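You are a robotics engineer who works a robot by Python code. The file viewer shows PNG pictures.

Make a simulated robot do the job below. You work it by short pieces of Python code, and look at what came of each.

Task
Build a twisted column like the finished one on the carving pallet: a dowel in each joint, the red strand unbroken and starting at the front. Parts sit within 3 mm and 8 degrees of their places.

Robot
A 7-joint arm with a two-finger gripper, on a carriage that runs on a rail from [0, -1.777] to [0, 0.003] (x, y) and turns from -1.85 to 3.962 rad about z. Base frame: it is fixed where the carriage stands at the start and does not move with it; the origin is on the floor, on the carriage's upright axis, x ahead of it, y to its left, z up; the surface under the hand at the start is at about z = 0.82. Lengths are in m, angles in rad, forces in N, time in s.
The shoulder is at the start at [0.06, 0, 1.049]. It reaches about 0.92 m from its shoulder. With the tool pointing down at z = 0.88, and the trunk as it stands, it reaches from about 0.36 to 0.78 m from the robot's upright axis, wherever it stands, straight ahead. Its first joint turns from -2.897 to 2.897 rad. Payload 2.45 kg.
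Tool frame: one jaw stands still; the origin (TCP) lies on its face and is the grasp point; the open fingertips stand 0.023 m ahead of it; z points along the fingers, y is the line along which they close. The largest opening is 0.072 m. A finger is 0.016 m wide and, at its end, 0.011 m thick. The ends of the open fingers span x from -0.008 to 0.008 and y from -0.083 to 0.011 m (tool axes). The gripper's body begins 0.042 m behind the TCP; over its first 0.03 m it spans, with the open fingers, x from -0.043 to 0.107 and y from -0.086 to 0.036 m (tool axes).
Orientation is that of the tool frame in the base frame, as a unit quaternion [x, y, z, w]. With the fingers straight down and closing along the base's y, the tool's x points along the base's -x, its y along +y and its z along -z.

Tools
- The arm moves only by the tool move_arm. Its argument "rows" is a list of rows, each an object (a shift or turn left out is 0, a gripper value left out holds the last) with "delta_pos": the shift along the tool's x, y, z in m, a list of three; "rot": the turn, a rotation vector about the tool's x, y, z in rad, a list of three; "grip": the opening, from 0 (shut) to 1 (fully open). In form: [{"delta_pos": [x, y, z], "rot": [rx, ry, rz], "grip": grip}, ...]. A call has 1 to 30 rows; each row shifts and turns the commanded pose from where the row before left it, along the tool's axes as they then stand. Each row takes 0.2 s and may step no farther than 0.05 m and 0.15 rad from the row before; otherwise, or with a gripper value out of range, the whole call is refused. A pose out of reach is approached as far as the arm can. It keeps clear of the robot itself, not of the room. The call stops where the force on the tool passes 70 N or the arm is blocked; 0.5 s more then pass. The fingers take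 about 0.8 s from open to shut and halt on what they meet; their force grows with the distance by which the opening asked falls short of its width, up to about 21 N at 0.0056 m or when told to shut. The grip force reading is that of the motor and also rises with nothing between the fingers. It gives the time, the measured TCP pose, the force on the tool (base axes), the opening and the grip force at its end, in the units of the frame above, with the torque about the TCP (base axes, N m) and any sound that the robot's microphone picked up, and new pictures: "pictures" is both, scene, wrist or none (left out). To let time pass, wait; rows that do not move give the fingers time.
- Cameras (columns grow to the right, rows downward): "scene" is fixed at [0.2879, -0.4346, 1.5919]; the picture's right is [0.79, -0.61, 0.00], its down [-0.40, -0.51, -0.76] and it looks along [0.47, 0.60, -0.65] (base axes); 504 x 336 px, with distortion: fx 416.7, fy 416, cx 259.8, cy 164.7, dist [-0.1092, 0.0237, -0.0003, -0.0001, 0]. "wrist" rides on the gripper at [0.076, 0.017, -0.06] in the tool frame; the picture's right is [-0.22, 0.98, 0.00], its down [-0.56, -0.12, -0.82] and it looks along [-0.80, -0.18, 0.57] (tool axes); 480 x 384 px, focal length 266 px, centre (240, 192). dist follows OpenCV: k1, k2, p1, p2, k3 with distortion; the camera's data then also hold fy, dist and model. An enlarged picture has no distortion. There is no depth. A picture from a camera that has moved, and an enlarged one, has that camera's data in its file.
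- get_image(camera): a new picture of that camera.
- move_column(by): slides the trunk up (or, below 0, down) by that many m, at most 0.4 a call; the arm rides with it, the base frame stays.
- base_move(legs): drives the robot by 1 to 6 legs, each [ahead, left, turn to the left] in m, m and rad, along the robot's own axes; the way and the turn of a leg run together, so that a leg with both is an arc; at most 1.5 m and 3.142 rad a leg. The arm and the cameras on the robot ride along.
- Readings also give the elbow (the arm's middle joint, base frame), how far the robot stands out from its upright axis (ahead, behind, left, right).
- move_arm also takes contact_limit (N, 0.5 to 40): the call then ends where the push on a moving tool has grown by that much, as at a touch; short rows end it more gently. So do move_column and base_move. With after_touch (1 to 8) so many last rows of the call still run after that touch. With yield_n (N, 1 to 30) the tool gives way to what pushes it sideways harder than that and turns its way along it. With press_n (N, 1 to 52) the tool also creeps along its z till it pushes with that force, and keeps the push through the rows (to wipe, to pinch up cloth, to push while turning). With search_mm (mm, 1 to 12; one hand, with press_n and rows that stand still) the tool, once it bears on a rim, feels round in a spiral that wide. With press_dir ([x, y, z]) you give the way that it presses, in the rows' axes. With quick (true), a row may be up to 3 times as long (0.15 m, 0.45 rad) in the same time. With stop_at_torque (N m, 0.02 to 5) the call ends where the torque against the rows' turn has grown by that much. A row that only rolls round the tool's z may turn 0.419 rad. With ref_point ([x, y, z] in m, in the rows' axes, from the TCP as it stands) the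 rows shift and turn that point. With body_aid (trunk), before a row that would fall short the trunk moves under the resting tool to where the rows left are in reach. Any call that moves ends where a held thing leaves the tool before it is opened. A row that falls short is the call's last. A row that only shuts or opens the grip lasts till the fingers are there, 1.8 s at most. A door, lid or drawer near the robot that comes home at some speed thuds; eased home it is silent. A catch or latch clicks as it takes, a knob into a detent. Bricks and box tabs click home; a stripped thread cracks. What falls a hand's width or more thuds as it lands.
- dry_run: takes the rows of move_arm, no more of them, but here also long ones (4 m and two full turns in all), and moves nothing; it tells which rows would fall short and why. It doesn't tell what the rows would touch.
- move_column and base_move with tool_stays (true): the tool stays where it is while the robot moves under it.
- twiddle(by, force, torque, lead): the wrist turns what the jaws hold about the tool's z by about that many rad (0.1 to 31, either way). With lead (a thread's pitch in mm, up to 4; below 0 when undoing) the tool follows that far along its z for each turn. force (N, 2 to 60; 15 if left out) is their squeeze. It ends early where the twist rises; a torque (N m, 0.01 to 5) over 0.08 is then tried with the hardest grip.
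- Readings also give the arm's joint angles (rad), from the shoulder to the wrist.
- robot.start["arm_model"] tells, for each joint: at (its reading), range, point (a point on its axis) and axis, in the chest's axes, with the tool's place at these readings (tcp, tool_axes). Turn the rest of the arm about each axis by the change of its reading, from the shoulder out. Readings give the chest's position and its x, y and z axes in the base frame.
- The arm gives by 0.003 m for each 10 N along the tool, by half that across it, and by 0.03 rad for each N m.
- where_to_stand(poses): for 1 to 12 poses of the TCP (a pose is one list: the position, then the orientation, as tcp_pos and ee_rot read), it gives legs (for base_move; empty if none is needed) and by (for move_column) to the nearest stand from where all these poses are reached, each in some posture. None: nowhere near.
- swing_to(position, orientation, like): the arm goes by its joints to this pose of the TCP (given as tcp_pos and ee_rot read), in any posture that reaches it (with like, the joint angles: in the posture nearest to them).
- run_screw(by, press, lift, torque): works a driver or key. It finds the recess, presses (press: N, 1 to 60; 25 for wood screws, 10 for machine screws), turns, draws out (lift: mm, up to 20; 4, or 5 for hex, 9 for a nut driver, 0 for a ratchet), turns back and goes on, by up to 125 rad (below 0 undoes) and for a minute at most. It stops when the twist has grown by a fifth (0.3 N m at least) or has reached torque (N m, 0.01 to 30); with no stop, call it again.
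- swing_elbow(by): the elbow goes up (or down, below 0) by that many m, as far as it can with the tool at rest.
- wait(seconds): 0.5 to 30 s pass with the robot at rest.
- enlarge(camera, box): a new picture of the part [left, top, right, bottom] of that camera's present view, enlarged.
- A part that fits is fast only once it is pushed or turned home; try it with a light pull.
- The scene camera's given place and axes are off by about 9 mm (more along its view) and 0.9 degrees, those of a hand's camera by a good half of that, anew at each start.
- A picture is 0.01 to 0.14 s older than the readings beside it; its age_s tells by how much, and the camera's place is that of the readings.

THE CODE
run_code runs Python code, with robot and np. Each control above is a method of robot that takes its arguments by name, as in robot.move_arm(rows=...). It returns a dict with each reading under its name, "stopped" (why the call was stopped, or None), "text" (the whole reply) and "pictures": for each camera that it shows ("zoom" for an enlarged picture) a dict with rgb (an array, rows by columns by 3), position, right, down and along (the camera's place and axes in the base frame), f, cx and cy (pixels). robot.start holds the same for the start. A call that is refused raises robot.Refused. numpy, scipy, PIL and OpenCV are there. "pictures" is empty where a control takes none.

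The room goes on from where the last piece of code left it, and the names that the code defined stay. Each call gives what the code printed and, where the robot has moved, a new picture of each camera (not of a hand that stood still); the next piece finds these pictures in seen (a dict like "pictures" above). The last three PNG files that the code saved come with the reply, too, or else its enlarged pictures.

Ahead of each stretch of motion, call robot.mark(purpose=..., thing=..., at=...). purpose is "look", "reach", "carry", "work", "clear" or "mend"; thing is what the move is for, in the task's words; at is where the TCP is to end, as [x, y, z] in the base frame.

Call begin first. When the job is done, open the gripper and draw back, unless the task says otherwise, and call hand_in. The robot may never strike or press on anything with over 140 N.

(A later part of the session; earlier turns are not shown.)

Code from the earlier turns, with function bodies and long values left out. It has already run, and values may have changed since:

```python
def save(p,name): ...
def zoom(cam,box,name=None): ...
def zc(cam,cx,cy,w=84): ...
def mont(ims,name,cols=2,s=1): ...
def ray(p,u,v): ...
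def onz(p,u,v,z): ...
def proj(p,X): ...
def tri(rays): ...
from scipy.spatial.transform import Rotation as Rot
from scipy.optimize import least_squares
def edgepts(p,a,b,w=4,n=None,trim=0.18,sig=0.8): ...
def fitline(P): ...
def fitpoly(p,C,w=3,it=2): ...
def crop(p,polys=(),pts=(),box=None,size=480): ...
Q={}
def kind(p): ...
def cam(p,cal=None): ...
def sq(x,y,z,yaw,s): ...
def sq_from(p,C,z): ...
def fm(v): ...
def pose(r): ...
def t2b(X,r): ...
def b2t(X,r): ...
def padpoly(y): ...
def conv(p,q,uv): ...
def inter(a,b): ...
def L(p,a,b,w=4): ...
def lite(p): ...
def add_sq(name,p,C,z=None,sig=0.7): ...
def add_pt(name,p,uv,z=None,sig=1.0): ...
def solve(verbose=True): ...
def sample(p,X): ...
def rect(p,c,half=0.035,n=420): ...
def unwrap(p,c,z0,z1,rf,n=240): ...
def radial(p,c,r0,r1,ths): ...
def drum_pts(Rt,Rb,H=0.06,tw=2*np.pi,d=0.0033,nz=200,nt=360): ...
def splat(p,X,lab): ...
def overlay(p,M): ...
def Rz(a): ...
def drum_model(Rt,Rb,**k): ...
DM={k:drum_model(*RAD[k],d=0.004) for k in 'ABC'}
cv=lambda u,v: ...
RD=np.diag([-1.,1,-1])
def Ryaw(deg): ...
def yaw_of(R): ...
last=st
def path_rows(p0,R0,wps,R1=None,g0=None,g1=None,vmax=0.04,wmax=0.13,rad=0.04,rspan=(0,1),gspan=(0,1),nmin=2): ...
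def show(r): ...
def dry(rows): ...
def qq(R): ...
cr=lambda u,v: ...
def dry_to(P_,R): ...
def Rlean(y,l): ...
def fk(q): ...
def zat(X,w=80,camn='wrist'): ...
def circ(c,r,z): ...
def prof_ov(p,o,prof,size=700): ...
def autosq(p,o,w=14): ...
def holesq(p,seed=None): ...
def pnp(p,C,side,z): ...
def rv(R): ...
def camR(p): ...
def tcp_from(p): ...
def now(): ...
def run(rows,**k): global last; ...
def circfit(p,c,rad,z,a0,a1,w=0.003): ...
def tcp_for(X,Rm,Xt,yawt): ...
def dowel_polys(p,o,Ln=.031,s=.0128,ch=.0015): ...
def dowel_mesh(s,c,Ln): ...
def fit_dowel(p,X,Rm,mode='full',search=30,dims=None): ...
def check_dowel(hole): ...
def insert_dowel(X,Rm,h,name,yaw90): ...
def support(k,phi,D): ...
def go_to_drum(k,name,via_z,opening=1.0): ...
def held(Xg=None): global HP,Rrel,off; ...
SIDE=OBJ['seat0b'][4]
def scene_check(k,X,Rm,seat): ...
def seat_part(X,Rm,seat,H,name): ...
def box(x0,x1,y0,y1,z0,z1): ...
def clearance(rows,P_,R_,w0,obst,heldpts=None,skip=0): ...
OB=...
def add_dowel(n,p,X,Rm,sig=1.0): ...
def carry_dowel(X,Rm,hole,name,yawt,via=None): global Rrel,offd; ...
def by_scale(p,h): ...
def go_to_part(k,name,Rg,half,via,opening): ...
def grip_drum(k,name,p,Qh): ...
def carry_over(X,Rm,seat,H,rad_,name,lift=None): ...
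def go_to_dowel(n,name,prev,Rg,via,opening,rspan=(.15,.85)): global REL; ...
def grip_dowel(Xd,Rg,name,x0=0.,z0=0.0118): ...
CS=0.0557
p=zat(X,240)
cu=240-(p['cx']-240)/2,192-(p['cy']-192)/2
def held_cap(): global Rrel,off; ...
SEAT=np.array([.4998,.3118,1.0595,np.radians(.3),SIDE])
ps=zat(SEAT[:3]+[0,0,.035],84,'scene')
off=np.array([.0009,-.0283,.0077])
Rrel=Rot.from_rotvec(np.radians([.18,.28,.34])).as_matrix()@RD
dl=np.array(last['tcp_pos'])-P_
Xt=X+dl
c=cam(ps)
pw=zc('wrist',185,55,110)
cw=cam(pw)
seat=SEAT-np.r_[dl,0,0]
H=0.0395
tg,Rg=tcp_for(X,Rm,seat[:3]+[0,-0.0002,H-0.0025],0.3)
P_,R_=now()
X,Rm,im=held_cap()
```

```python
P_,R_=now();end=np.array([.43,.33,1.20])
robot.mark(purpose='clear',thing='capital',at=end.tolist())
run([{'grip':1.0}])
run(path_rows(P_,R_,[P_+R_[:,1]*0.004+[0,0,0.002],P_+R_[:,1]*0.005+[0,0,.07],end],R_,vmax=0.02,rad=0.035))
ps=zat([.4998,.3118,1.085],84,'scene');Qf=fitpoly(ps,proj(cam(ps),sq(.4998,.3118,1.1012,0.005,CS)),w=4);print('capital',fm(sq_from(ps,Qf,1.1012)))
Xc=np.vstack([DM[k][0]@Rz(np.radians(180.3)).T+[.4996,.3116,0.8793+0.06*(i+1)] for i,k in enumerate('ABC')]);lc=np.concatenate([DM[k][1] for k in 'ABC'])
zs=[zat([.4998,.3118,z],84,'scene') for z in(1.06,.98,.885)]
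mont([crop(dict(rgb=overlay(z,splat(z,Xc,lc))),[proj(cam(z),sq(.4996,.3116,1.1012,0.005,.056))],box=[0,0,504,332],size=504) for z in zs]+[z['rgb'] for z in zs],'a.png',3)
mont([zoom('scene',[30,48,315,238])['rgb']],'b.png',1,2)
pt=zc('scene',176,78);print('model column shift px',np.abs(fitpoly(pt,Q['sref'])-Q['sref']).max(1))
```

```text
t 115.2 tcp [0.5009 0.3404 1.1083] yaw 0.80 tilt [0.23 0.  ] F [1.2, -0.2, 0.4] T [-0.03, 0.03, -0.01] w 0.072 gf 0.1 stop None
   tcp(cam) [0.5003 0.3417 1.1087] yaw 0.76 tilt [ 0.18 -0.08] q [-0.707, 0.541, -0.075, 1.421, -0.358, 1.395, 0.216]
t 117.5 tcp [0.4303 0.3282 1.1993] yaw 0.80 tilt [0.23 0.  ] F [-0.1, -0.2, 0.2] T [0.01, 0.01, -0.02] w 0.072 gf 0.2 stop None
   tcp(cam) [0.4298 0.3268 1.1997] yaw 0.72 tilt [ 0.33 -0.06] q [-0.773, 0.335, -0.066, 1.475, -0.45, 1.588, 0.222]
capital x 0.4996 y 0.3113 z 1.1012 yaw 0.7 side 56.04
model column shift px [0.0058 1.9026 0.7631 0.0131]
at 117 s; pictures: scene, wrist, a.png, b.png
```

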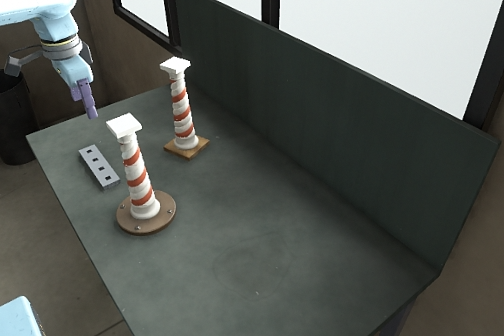

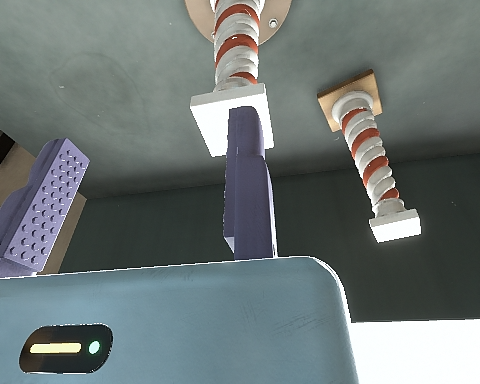

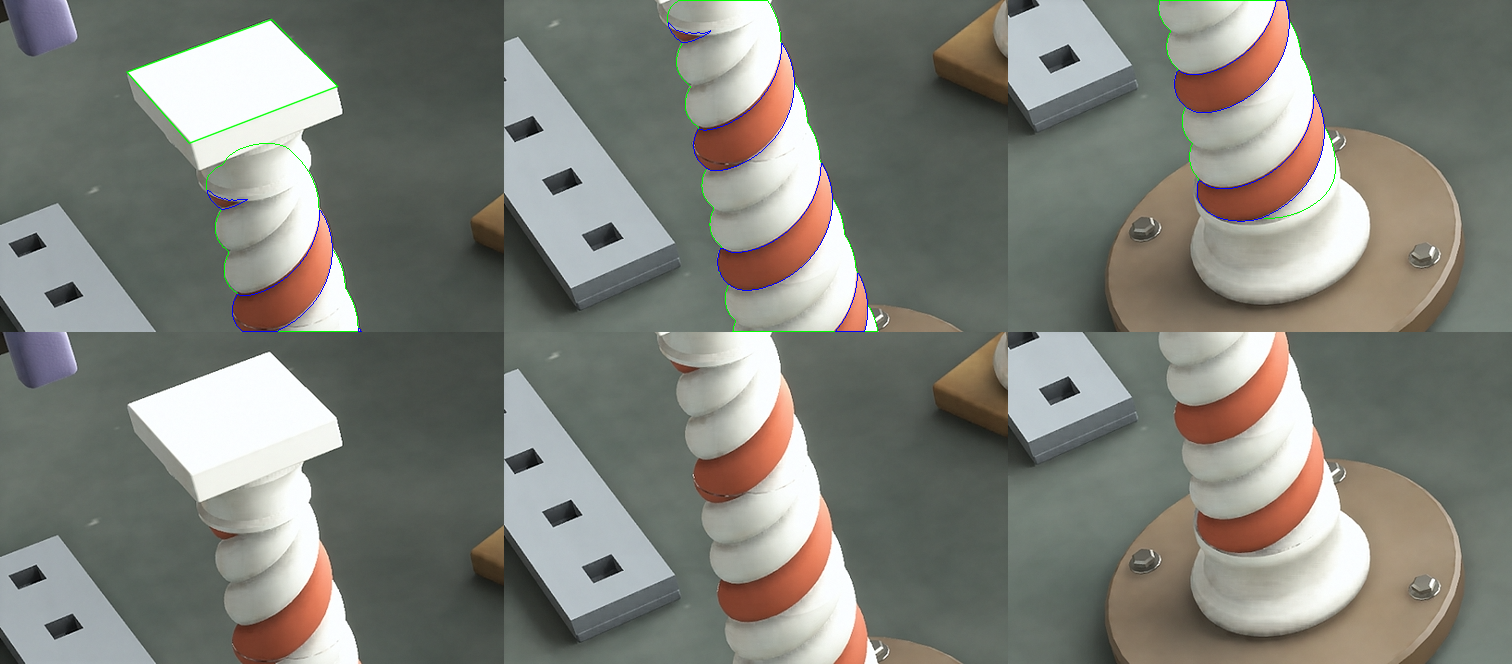

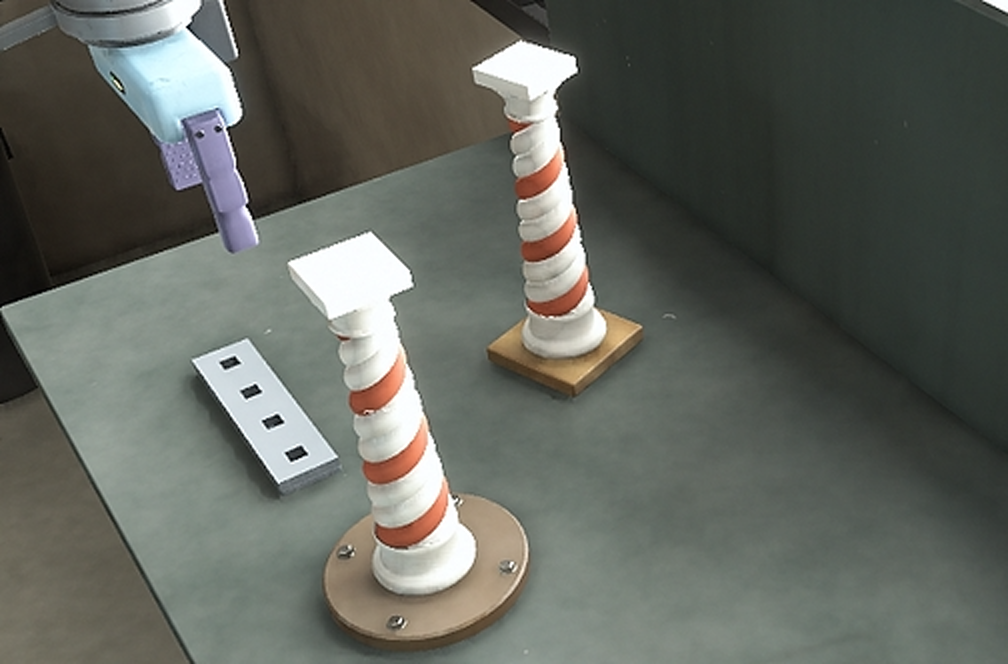

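Request:
hand_in()

```text
Handed in.
```

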